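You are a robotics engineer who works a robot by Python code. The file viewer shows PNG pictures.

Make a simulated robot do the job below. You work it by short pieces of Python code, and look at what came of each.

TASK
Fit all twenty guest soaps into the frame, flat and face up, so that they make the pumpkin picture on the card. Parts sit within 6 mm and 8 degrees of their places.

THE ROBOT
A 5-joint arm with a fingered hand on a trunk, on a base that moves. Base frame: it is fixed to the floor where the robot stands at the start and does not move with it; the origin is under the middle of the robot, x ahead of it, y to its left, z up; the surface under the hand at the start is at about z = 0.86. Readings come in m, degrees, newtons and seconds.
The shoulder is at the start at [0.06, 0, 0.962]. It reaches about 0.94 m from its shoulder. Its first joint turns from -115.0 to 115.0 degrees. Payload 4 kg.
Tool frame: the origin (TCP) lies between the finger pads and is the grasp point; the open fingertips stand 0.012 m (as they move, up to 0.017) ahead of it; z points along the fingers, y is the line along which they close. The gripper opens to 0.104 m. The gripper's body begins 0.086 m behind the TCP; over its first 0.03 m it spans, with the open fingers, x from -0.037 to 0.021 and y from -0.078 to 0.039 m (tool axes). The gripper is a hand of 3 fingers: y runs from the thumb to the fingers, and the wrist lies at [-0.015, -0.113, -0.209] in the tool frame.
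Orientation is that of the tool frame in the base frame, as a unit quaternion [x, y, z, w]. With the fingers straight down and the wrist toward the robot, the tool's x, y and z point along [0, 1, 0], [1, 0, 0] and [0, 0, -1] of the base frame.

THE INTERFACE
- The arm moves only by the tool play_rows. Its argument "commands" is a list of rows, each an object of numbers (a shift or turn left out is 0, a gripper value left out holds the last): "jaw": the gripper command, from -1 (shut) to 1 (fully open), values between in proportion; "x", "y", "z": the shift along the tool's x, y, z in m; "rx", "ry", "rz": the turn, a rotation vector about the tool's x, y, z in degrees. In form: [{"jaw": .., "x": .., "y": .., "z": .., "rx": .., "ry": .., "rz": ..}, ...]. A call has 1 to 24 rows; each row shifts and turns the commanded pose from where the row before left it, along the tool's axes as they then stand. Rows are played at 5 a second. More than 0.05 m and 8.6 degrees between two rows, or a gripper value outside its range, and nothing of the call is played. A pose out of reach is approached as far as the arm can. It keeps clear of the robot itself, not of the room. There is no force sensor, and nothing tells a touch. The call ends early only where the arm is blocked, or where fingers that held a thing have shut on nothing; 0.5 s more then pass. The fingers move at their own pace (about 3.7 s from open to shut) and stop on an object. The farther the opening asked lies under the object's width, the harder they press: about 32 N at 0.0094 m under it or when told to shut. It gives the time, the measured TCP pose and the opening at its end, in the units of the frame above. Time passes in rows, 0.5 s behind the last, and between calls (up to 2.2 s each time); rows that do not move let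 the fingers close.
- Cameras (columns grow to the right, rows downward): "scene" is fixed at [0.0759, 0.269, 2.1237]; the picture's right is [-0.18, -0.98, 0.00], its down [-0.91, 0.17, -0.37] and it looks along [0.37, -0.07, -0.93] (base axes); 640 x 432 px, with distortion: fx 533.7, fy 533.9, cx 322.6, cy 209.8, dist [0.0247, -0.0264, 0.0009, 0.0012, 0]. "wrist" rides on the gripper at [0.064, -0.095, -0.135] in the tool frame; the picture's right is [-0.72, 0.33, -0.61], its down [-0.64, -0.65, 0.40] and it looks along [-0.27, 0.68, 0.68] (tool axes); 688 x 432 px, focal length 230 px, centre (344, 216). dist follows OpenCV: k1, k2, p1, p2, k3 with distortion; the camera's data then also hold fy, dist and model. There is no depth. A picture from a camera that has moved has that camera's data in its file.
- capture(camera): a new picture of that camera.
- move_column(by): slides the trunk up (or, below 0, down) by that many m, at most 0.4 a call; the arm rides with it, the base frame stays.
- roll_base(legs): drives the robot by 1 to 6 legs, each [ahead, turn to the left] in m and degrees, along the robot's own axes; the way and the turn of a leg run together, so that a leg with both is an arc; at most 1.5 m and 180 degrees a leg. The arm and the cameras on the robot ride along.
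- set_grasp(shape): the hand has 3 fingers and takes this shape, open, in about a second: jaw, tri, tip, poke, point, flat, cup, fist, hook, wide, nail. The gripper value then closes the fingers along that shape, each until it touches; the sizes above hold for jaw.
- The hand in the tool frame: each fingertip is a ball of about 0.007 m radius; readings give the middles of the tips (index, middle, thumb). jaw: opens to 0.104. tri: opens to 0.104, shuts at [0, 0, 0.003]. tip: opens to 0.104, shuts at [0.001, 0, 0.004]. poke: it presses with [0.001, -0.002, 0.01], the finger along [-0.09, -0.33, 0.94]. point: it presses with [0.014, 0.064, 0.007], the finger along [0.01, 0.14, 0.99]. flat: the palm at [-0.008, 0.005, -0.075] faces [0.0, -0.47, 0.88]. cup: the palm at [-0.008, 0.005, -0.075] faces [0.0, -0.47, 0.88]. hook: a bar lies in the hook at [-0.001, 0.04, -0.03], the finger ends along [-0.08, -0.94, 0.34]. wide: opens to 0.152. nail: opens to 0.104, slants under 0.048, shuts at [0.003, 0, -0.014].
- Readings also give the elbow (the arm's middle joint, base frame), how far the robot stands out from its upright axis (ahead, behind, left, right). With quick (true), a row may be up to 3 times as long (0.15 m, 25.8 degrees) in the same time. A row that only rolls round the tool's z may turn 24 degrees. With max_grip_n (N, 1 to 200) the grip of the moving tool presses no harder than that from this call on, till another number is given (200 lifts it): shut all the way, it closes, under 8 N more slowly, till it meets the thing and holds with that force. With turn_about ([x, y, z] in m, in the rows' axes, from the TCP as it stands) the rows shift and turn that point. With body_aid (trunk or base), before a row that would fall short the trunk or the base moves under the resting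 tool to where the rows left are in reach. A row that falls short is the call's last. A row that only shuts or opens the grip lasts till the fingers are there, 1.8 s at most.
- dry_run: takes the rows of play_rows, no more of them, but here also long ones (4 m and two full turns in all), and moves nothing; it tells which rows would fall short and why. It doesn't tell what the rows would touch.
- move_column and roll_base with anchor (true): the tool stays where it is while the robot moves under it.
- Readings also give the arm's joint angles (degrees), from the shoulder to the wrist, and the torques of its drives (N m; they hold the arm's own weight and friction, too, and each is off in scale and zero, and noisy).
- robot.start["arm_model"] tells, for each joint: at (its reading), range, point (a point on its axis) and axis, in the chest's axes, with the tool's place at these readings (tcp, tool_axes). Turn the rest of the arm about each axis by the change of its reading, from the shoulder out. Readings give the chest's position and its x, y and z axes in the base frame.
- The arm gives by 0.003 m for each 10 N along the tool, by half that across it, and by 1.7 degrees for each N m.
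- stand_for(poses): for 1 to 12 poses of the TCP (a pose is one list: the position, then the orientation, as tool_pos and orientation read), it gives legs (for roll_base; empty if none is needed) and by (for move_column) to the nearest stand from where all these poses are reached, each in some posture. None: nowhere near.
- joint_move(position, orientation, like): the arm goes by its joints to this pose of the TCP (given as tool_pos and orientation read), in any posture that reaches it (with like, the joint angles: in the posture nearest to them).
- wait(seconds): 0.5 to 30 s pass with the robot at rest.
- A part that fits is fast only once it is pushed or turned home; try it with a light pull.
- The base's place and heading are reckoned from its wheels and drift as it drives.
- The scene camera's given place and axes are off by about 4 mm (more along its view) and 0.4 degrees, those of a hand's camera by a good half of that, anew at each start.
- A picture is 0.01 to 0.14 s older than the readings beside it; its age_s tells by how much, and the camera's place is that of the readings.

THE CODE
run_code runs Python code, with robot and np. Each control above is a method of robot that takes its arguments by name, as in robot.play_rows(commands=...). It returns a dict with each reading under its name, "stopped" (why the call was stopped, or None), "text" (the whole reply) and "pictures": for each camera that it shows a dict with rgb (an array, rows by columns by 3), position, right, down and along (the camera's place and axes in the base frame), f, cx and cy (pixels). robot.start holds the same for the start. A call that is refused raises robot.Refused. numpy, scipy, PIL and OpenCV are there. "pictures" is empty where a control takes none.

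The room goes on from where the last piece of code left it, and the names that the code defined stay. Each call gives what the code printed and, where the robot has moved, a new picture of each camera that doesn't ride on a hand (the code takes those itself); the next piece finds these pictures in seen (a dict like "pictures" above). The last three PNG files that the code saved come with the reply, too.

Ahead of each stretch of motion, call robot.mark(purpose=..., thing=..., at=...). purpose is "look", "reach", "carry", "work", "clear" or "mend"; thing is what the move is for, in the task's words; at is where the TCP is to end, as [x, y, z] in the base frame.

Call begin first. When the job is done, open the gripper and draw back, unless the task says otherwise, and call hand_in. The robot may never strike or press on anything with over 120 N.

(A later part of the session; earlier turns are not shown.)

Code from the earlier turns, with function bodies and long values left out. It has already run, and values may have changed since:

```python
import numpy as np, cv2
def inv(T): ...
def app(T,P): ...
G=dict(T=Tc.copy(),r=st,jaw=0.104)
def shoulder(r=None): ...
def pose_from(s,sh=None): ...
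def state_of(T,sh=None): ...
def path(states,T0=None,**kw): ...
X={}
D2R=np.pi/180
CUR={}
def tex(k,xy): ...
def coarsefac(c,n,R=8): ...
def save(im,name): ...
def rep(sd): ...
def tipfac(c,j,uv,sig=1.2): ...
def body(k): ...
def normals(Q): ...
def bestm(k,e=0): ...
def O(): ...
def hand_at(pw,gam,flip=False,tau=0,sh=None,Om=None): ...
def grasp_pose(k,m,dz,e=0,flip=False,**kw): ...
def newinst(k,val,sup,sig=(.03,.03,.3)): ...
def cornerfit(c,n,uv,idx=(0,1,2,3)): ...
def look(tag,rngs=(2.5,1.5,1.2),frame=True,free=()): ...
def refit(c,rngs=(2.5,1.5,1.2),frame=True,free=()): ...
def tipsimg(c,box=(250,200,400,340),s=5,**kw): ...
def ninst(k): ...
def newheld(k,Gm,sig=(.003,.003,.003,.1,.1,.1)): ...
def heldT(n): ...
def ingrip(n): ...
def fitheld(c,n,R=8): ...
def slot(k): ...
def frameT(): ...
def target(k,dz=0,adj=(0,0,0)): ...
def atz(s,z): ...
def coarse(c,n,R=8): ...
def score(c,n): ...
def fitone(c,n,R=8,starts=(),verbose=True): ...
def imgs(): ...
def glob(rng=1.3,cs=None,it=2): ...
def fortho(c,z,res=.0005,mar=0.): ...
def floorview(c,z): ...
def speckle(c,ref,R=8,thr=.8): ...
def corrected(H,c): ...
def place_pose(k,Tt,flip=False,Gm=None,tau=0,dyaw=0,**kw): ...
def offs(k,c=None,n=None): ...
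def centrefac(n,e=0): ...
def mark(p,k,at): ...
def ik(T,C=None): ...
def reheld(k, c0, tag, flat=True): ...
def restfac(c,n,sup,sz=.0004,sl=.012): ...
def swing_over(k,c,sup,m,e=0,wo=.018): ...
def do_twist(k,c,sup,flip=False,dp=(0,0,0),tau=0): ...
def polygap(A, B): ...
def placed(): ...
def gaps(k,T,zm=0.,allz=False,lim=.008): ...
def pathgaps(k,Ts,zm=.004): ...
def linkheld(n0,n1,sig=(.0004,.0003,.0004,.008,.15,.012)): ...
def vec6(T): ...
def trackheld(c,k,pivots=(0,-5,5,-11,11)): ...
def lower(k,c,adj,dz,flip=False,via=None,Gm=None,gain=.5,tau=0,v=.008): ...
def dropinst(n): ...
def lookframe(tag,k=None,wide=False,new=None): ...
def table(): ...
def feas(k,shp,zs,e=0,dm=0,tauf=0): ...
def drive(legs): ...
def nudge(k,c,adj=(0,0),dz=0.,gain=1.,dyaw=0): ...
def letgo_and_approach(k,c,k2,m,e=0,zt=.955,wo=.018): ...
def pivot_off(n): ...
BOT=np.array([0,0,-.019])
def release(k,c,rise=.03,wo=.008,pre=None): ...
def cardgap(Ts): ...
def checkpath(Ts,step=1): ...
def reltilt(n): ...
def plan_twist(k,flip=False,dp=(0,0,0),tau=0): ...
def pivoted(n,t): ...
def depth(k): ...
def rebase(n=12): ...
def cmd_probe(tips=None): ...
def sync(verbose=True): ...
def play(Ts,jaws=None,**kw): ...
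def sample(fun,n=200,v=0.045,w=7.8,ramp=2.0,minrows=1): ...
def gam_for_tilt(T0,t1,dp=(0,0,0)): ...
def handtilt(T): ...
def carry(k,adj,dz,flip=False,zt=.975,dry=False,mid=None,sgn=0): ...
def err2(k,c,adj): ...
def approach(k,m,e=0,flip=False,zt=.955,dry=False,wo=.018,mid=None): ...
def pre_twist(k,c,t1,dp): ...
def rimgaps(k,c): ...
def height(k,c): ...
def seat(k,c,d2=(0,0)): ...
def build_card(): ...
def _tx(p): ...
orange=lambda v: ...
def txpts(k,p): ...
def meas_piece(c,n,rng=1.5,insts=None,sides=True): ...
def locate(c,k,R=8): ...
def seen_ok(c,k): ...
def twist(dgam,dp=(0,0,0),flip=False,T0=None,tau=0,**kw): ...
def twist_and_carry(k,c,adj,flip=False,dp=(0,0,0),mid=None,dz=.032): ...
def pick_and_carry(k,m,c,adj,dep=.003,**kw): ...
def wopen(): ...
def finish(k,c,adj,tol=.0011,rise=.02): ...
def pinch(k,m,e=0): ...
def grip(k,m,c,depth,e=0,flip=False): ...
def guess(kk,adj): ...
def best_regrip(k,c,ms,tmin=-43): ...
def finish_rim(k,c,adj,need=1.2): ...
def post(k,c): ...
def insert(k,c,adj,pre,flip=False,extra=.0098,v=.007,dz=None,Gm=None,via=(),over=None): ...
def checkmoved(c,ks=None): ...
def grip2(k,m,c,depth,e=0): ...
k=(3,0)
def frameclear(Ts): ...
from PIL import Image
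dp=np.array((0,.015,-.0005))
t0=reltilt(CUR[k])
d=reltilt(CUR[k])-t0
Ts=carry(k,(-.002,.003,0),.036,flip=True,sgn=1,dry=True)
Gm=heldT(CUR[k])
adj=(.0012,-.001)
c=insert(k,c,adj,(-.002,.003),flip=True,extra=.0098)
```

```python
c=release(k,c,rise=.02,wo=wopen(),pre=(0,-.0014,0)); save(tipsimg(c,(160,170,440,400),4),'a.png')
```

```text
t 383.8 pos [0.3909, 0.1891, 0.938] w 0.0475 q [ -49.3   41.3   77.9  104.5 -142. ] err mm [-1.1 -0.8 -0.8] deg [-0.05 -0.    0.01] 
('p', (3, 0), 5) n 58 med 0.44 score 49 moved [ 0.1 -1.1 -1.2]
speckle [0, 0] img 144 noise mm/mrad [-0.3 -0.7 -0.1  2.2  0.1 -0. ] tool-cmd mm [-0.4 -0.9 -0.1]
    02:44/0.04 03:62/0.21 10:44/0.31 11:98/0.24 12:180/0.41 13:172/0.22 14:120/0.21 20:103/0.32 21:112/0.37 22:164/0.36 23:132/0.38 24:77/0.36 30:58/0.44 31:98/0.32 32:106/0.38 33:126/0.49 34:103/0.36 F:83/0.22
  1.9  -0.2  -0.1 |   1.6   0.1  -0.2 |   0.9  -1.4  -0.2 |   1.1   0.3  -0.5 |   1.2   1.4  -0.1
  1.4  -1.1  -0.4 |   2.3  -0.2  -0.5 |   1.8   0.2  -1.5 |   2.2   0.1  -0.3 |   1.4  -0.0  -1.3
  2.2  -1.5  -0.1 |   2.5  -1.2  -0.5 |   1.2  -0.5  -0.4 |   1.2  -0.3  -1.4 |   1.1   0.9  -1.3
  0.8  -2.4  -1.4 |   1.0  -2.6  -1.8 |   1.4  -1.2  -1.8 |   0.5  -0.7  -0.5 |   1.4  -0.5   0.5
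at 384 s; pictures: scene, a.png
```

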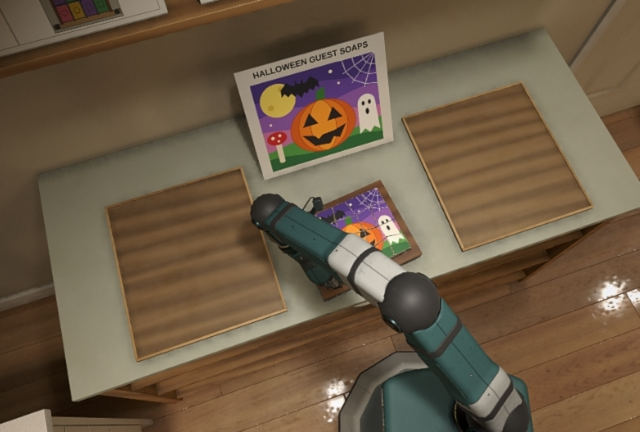

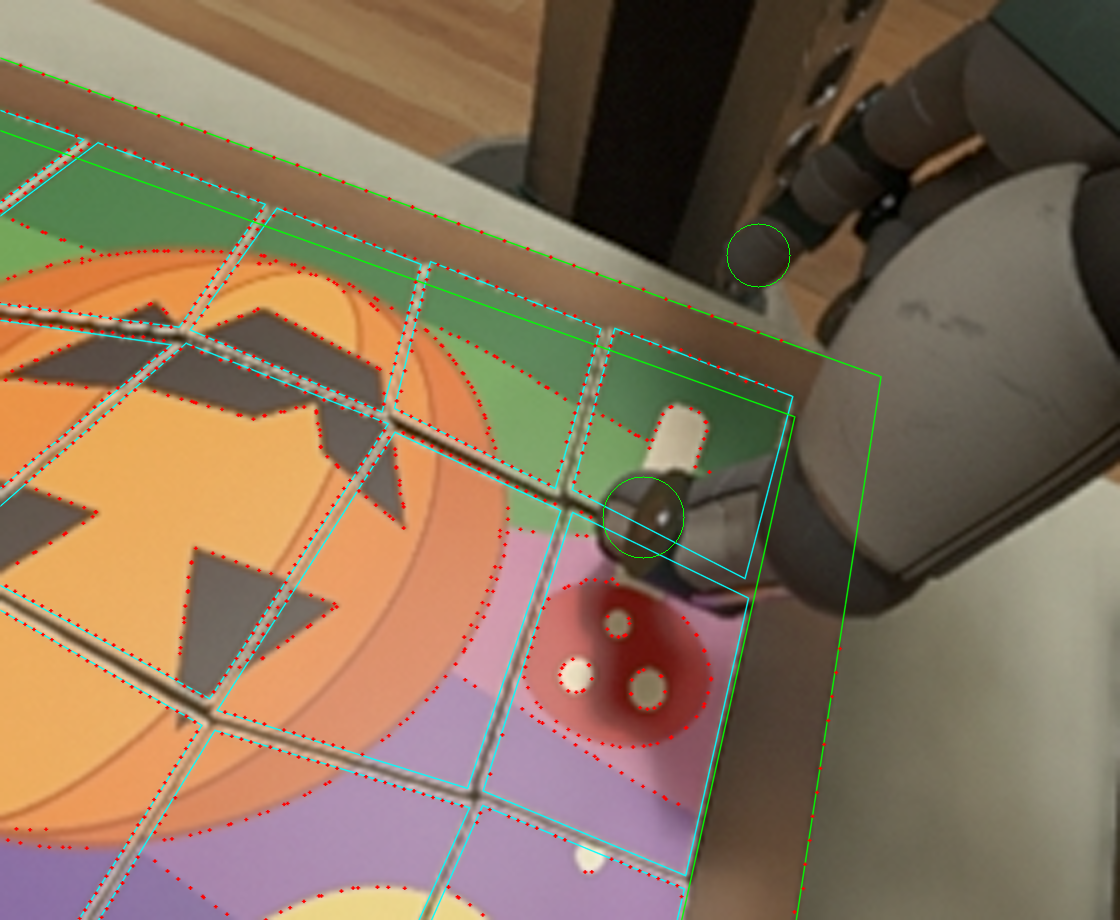

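```python
s0=state_of(G['T']); sh=shoulder(); print(s0,sh,G['r'].keys())
Fw=O()@frameT(); hx,hy=X['Fd'][:2]/2-.02
cor=app(Fw,np.array([[hx,hy,.014],[hx,-hy,.014],[-hx,-hy,.014],[-hx,hy,.014]])); print(cor.round(3))
Rc=np.array([[-0.72,0.33,-0.61],[-0.64,-0.65,0.40],[-0.27,0.68,0.68]]); pc=np.array([.064,-.095,-.135])
def wproj(T,P):
    q=(app(inv(T),P)-pc)@Rc.T; return np.c_[344+230*q[:,0]/q[:,2],216+230*q[:,1]/q[:,2]].round()
S=seen['scene']
def sproj(P):
    q=(np.atleast_2d(P)-np.array(S['position']))@np.array([S['right'],S['down'],S['along']]).T; return np.c_[322.6+533.7*q[:,0]/q[:,2],209.8+533.7*q[:,1]/q[:,2]].round()
print(sproj(cor).tolist())
for b,r_,z,pt,ro in [(55,.45,1.02,80,-142),(58,.48,1.02,80,-142),(58,.48,1.02,75,-110),(58,.48,1.02,70,-90),(58,.48,1.02,60,-60),(58,.5,1.02,60,-90)]:
    s1=np.r_[sh[0]+r_*np.cos(b*D2R),sh[1]+r_*np.sin(b*D2R),z,pt,ro]; T=pose_from(s1)
    print(s1.round(3),ik(T)[0].round(0),ik(T)[1:],wproj(T,cor).tolist(),'wrist in scene',sproj(app(T,np.array([-.015,-.113,-.209]))),sproj(app(T,pc)))
```

```text
[   0.392         0.18991667    0.9385       80.68093281 -142.11330309] [ 0.03698331 -0.05734858  1.0303981 ] dict_keys(['stopped', 'text', 't', 'tool_pos', 'orientation', 'gripper_width', 'shape', 'fingertips', 'joint angles', 'joint torques', 'elbow', "joints allow a turn about the tool's z of", 'trunk travel left (down, up)', 'robot x, y, heading', 'stands out', 'chest position', 'chest axes', 'pictures'])
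[[0.52  0.23  0.919]
 [0.568 0.055 0.919]
 [0.436 0.019 0.919]
 [0.388 0.194 0.919]]
[[305.0, 225.0], [371.0, 194.0], [399.0, 242.0], [330.0, 275.0]]
[   0.295    0.311    1.02    80.    -142.   ] [ -69.   40.   67.  117. -142.] (0, False) [[-32.0, 402.0], [-134.0, 240.0], [81.0, 172.0], [179.0, 263.0]] wrist in scene [[191. 284.]] [[246. 261.]]
[   0.291    0.35     1.02    80.    -142.   ] [ -72.   46.   55.  122. -142.] (0, False) [[-28.0, 334.0], [-104.0, 196.0], [87.0, 148.0], [169.0, 232.0]] wrist in scene [[169. 295.]] [[224. 268.]]
[   0.291    0.35     1.02    75.    -110.   ] [ -73.   46.   56.  116. -110.] (0, False) [[103.0, 448.0], [-39.0, 385.0], [67.0, 259.0], [187.0, 294.0]] wrist in scene [[168. 298.]] [[231. 286.]]
[  0.291   0.35    1.02   70.    -90.   ] [-72.  45.  57. 111. -90.] (0, True) [[194.0, 470.0], [47.0, 465.0], [81.0, 330.0], [210.0, 324.0]] wrist in scene [[171. 296.]] [[235. 299.]]
[  0.291   0.35    1.02   60.    -60.   ] [-71.  40.  63. 100. -60.] (0, True) [[314.0, 454.0], [198.0, 521.0], [143.0, 426.0], [254.0, 356.0]] wrist in scene [[182. 289.]] [[239. 320.]]
[  0.302   0.367   1.02   60.    -90.   ] [-72.  41.  61. 102. -90.] (0, True) [[172.0, 441.0], [-2.0, 454.0], [22.0, 315.0], [179.0, 304.0]] wrist in scene [[176. 295.]] [[240. 300.]]
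at 384 s; pictures: none, as the robot has not moved
```

```python
s1=np.array([.291,.35,1.02,72,-105.])
Ts=path([atz(s0+.1*(s1-s0),.99),atz(s0+.5*(s1-s0),1.02),s1],v=.03,ramp=2.5); print(len(Ts),frameclear(Ts),cardgap(Ts)); assert checkpath(Ts)
mark('clear',k,s1[:3]); r=play(Ts,[None]*2+[.104]*(len(Ts)-2))
c=lookframe('final'); table()
p=robot.capture(camera='wrist')['pictures']['wrist']['rgb']; Image.fromarray(p[200:432,0:280]).resize((1120,928),Image.LANCZOS).save('a.png')
acc=np.mean([robot.capture(camera='scene')['pictures']['scene']['rgb'].astype(float) for _ in range(4)],0).astype(np.uint8)
Image.fromarray(acc[25:310,225:440]).resize((860,1140),Image.LANCZOS).save('b.png')
```

```text
11 [0.029 0.025 0.051 0.071 0.059 0.086 0.159] 0.24737092858865184
t 386.5 pos [0.2905, 0.3506, 1.021] w 0.1039 q [ -72.7   44.6   57.2  113.3 -104.9] err mm [-0.5  0.6  1. ] deg [ 0.02  0.04 -0.21] 
moved (0, 2) [ 0.1  1.2 -0. ] score 38->74
speckle [0, 0] img 145 noise mm/mrad [-1.2  0.  -0.7  0.2 -0.1  1.8] tool-cmd mm [-1.   1.2  1.4]
    00:23/0.39 01:33/0.65 02:78/0.21 03:116/0.50 04:94/0.37 10:79/0.35 11:101/0.35 12:115/0.42 13:100/0.47 14:154/0.36 20:150/0.35 21:110/0.55 22:123/0.36 23:80/0.45 24:55/0.17 30:85/0.55 31:75/0.50 32:84/0.35 33:90/0.35 34:81/0.37 F:57/0.20
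  1.9  -0.2  -0.1 |   1.6   0.1  -0.2 |   1.3  -0.2  -0.2 |   1.1   0.3  -0.5 |   1.2   1.4  -0.0
  1.4  -1.1  -0.3 |   2.3  -0.2  -0.5 |   1.8   0.2  -1.5 |   2.2   0.1  -0.3 |   1.4  -0.0  -1.3
  2.2  -1.5  -0.1 |   2.5  -1.2  -0.5 |   1.2  -0.5  -0.4 |   1.2  -0.3  -1.4 |   1.1   0.9  -1.3
  0.9  -2.6  -1.5 |   1.0  -2.6  -1.8 |   1.4  -1.3  -1.8 |   0.5  -0.7  -0.5 |   1.4  -0.5   0.5
at 386 s; pictures: scene, a.png, b.png
```

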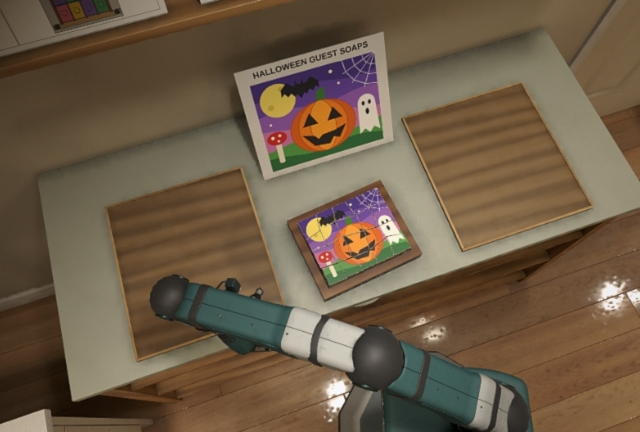

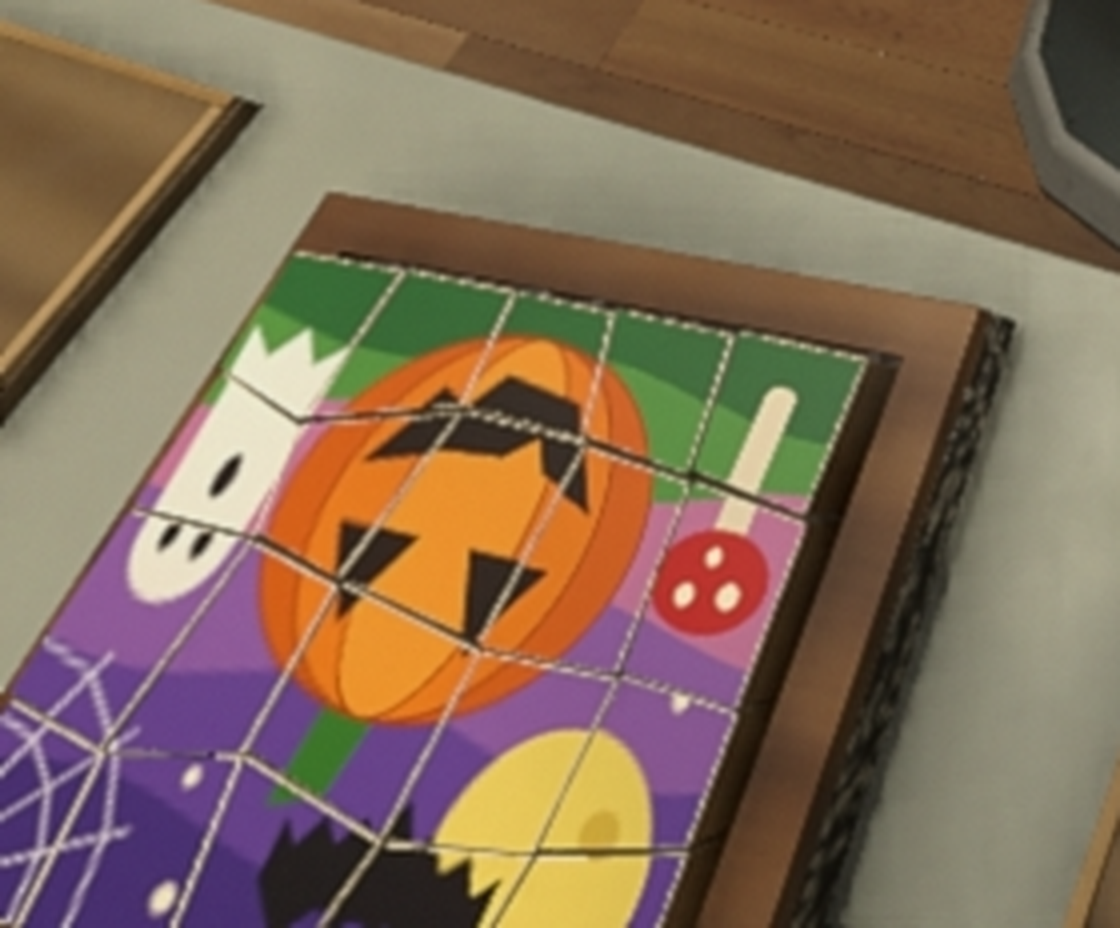

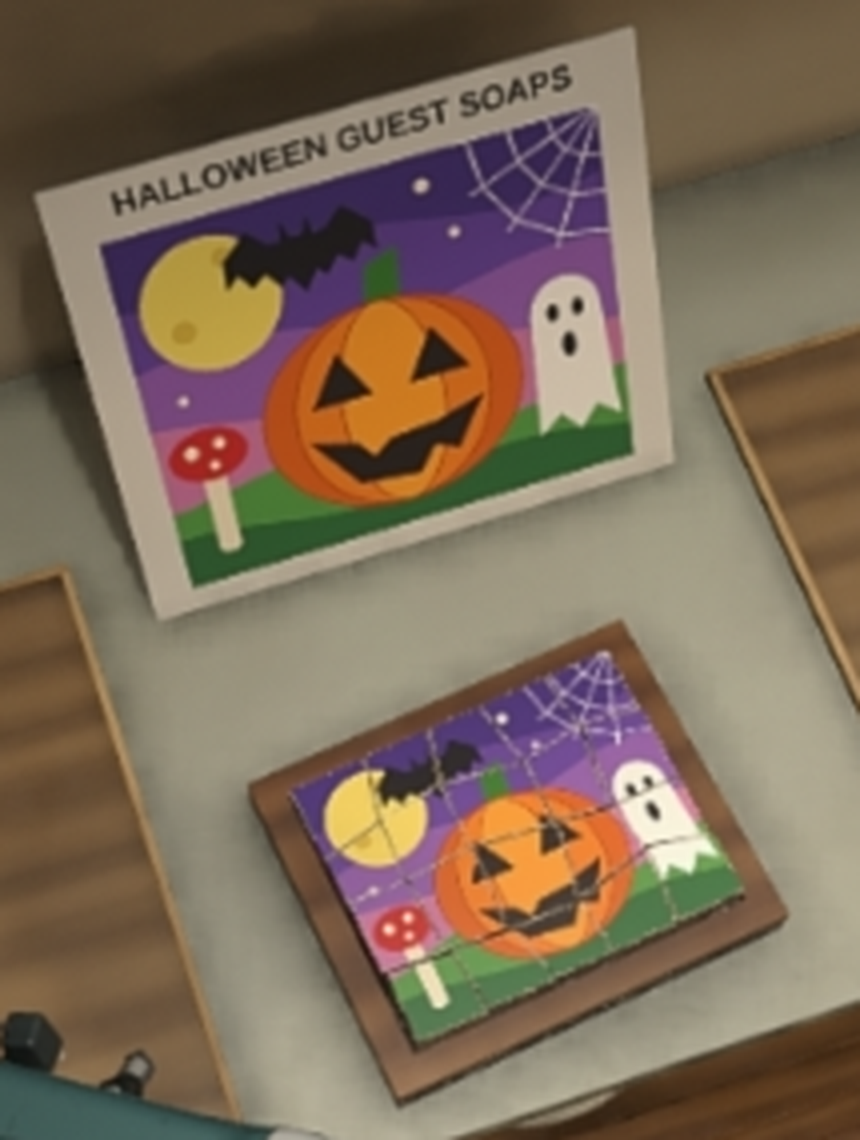

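```python
a0=robot.start['pictures']['scene']['rgb']
df=np.clip(np.abs(a0.astype(int)-acc.astype(int))*3,0,255).astype(np.uint8)
Image.fromarray(np.vstack([np.hstack([a0,acc]),np.hstack([df,((a0.astype(int)+acc)//2).astype(np.uint8)])])).save('a.png')
for kk in sorted(CUR): print(kk,CUR[kk][0],offs(kk,c))
```

```text
(0, 0) p off (0, 0): up 1.9 left -0.2 z 0.0 mm yaw -0.1 lean(up,left) 0.0 0.0
(0, 1) p off (0, 1): up 1.6 left 0.1 z 0.0 mm yaw -0.2 lean(up,left) 0.0 0.0
(0, 2) p off (0, 2): up 1.3 left -0.2 z 0.0 mm yaw -0.2 lean(up,left) 0.0 0.0
(0, 3) p off (0, 3): up 1.1 left 0.3 z 0.0 mm yaw -0.5 lean(up,left) 0.0 0.0
(0, 4) p off (0, 4): up 1.2 left 1.4 z 0.0 mm yaw -0.0 lean(up,left) 0.0 0.0
(1, 0) p off (1, 0): up 1.4 left -1.1 z 0.0 mm yaw -0.3 lean(up,left) 0.0 0.0
(1, 1) p off (1, 1): up 2.3 left -0.2 z 0.0 mm yaw -0.5 lean(up,left) 0.0 0.0
(1, 2) p off (1, 2): up 1.8 left 0.2 z 0.0 mm yaw -1.5 lean(up,left) 0.0 0.0
(1, 3) p off (1, 3): up 2.2 left 0.1 z 0.0 mm yaw -0.3 lean(up,left) 0.0 0.0
(1, 4) p off (1, 4): up 1.4 left -0.0 z 0.0 mm yaw -1.3 lean(up,left) 0.0 0.0
(2, 0) p off (2, 0): up 2.2 left -1.5 z 0.0 mm yaw -0.1 lean(up,left) 0.0 0.0
(2, 1) p off (2, 1): up 2.5 left -1.2 z 0.0 mm yaw -0.5 lean(up,left) 0.0 0.0
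(2, 2) p off (2, 2): up 1.2 left -0.5 z 0.0 mm yaw -0.4 lean(up,left) 0.0 0.0
(2, 3) p off (2, 3): up 1.2 left -0.3 z 0.0 mm yaw -1.4 lean(up,left) 0.0 0.0
(2, 4) p off (2, 4): up 1.1 left 0.9 z 0.0 mm yaw -1.3 lean(up,left) 0.0 0.0
(3, 0) p off (3, 0): up 0.9 left -2.6 z 0.0 mm yaw -1.5 lean(up,left) 0.0 0.0
(3, 1) p off (3, 1): up 1.0 left -2.6 z 0.0 mm yaw -1.8 lean(up,left) 0.0 0.0
(3, 2) p off (3, 2): up 1.4 left -1.3 z 0.0 mm yaw -1.8 lean(up,left) 0.0 0.0
(3, 3) p off (3, 3): up 0.5 left -0.7 z 0.0 mm yaw -0.5 lean(up,left) 0.0 0.0
(3, 4) p off (3, 4): up 1.4 left -0.5 z 0.0 mm yaw 0.5 lean(up,left) 0.0 0.0
at 386 s; pictures: a.png
```

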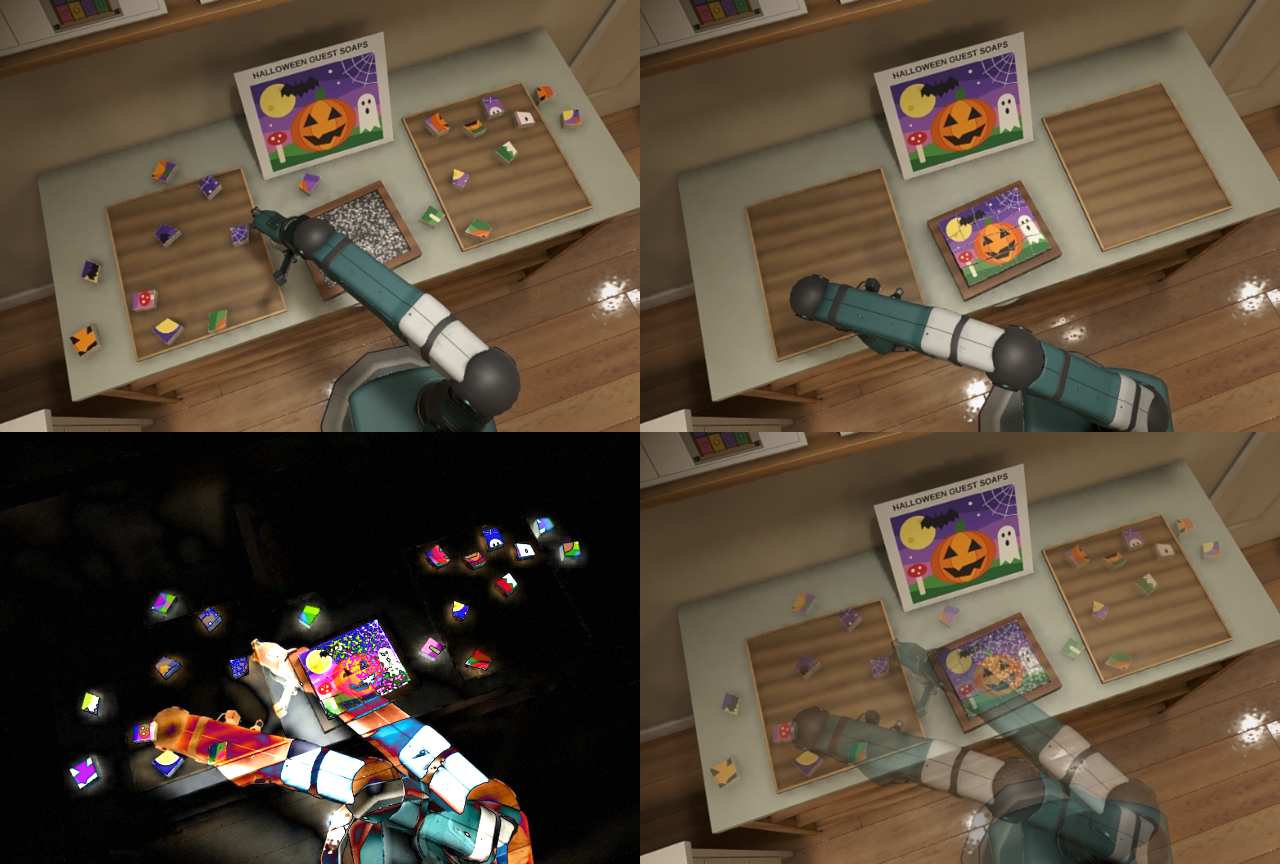

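Request:
hand_in()

```text
Handed in.
```

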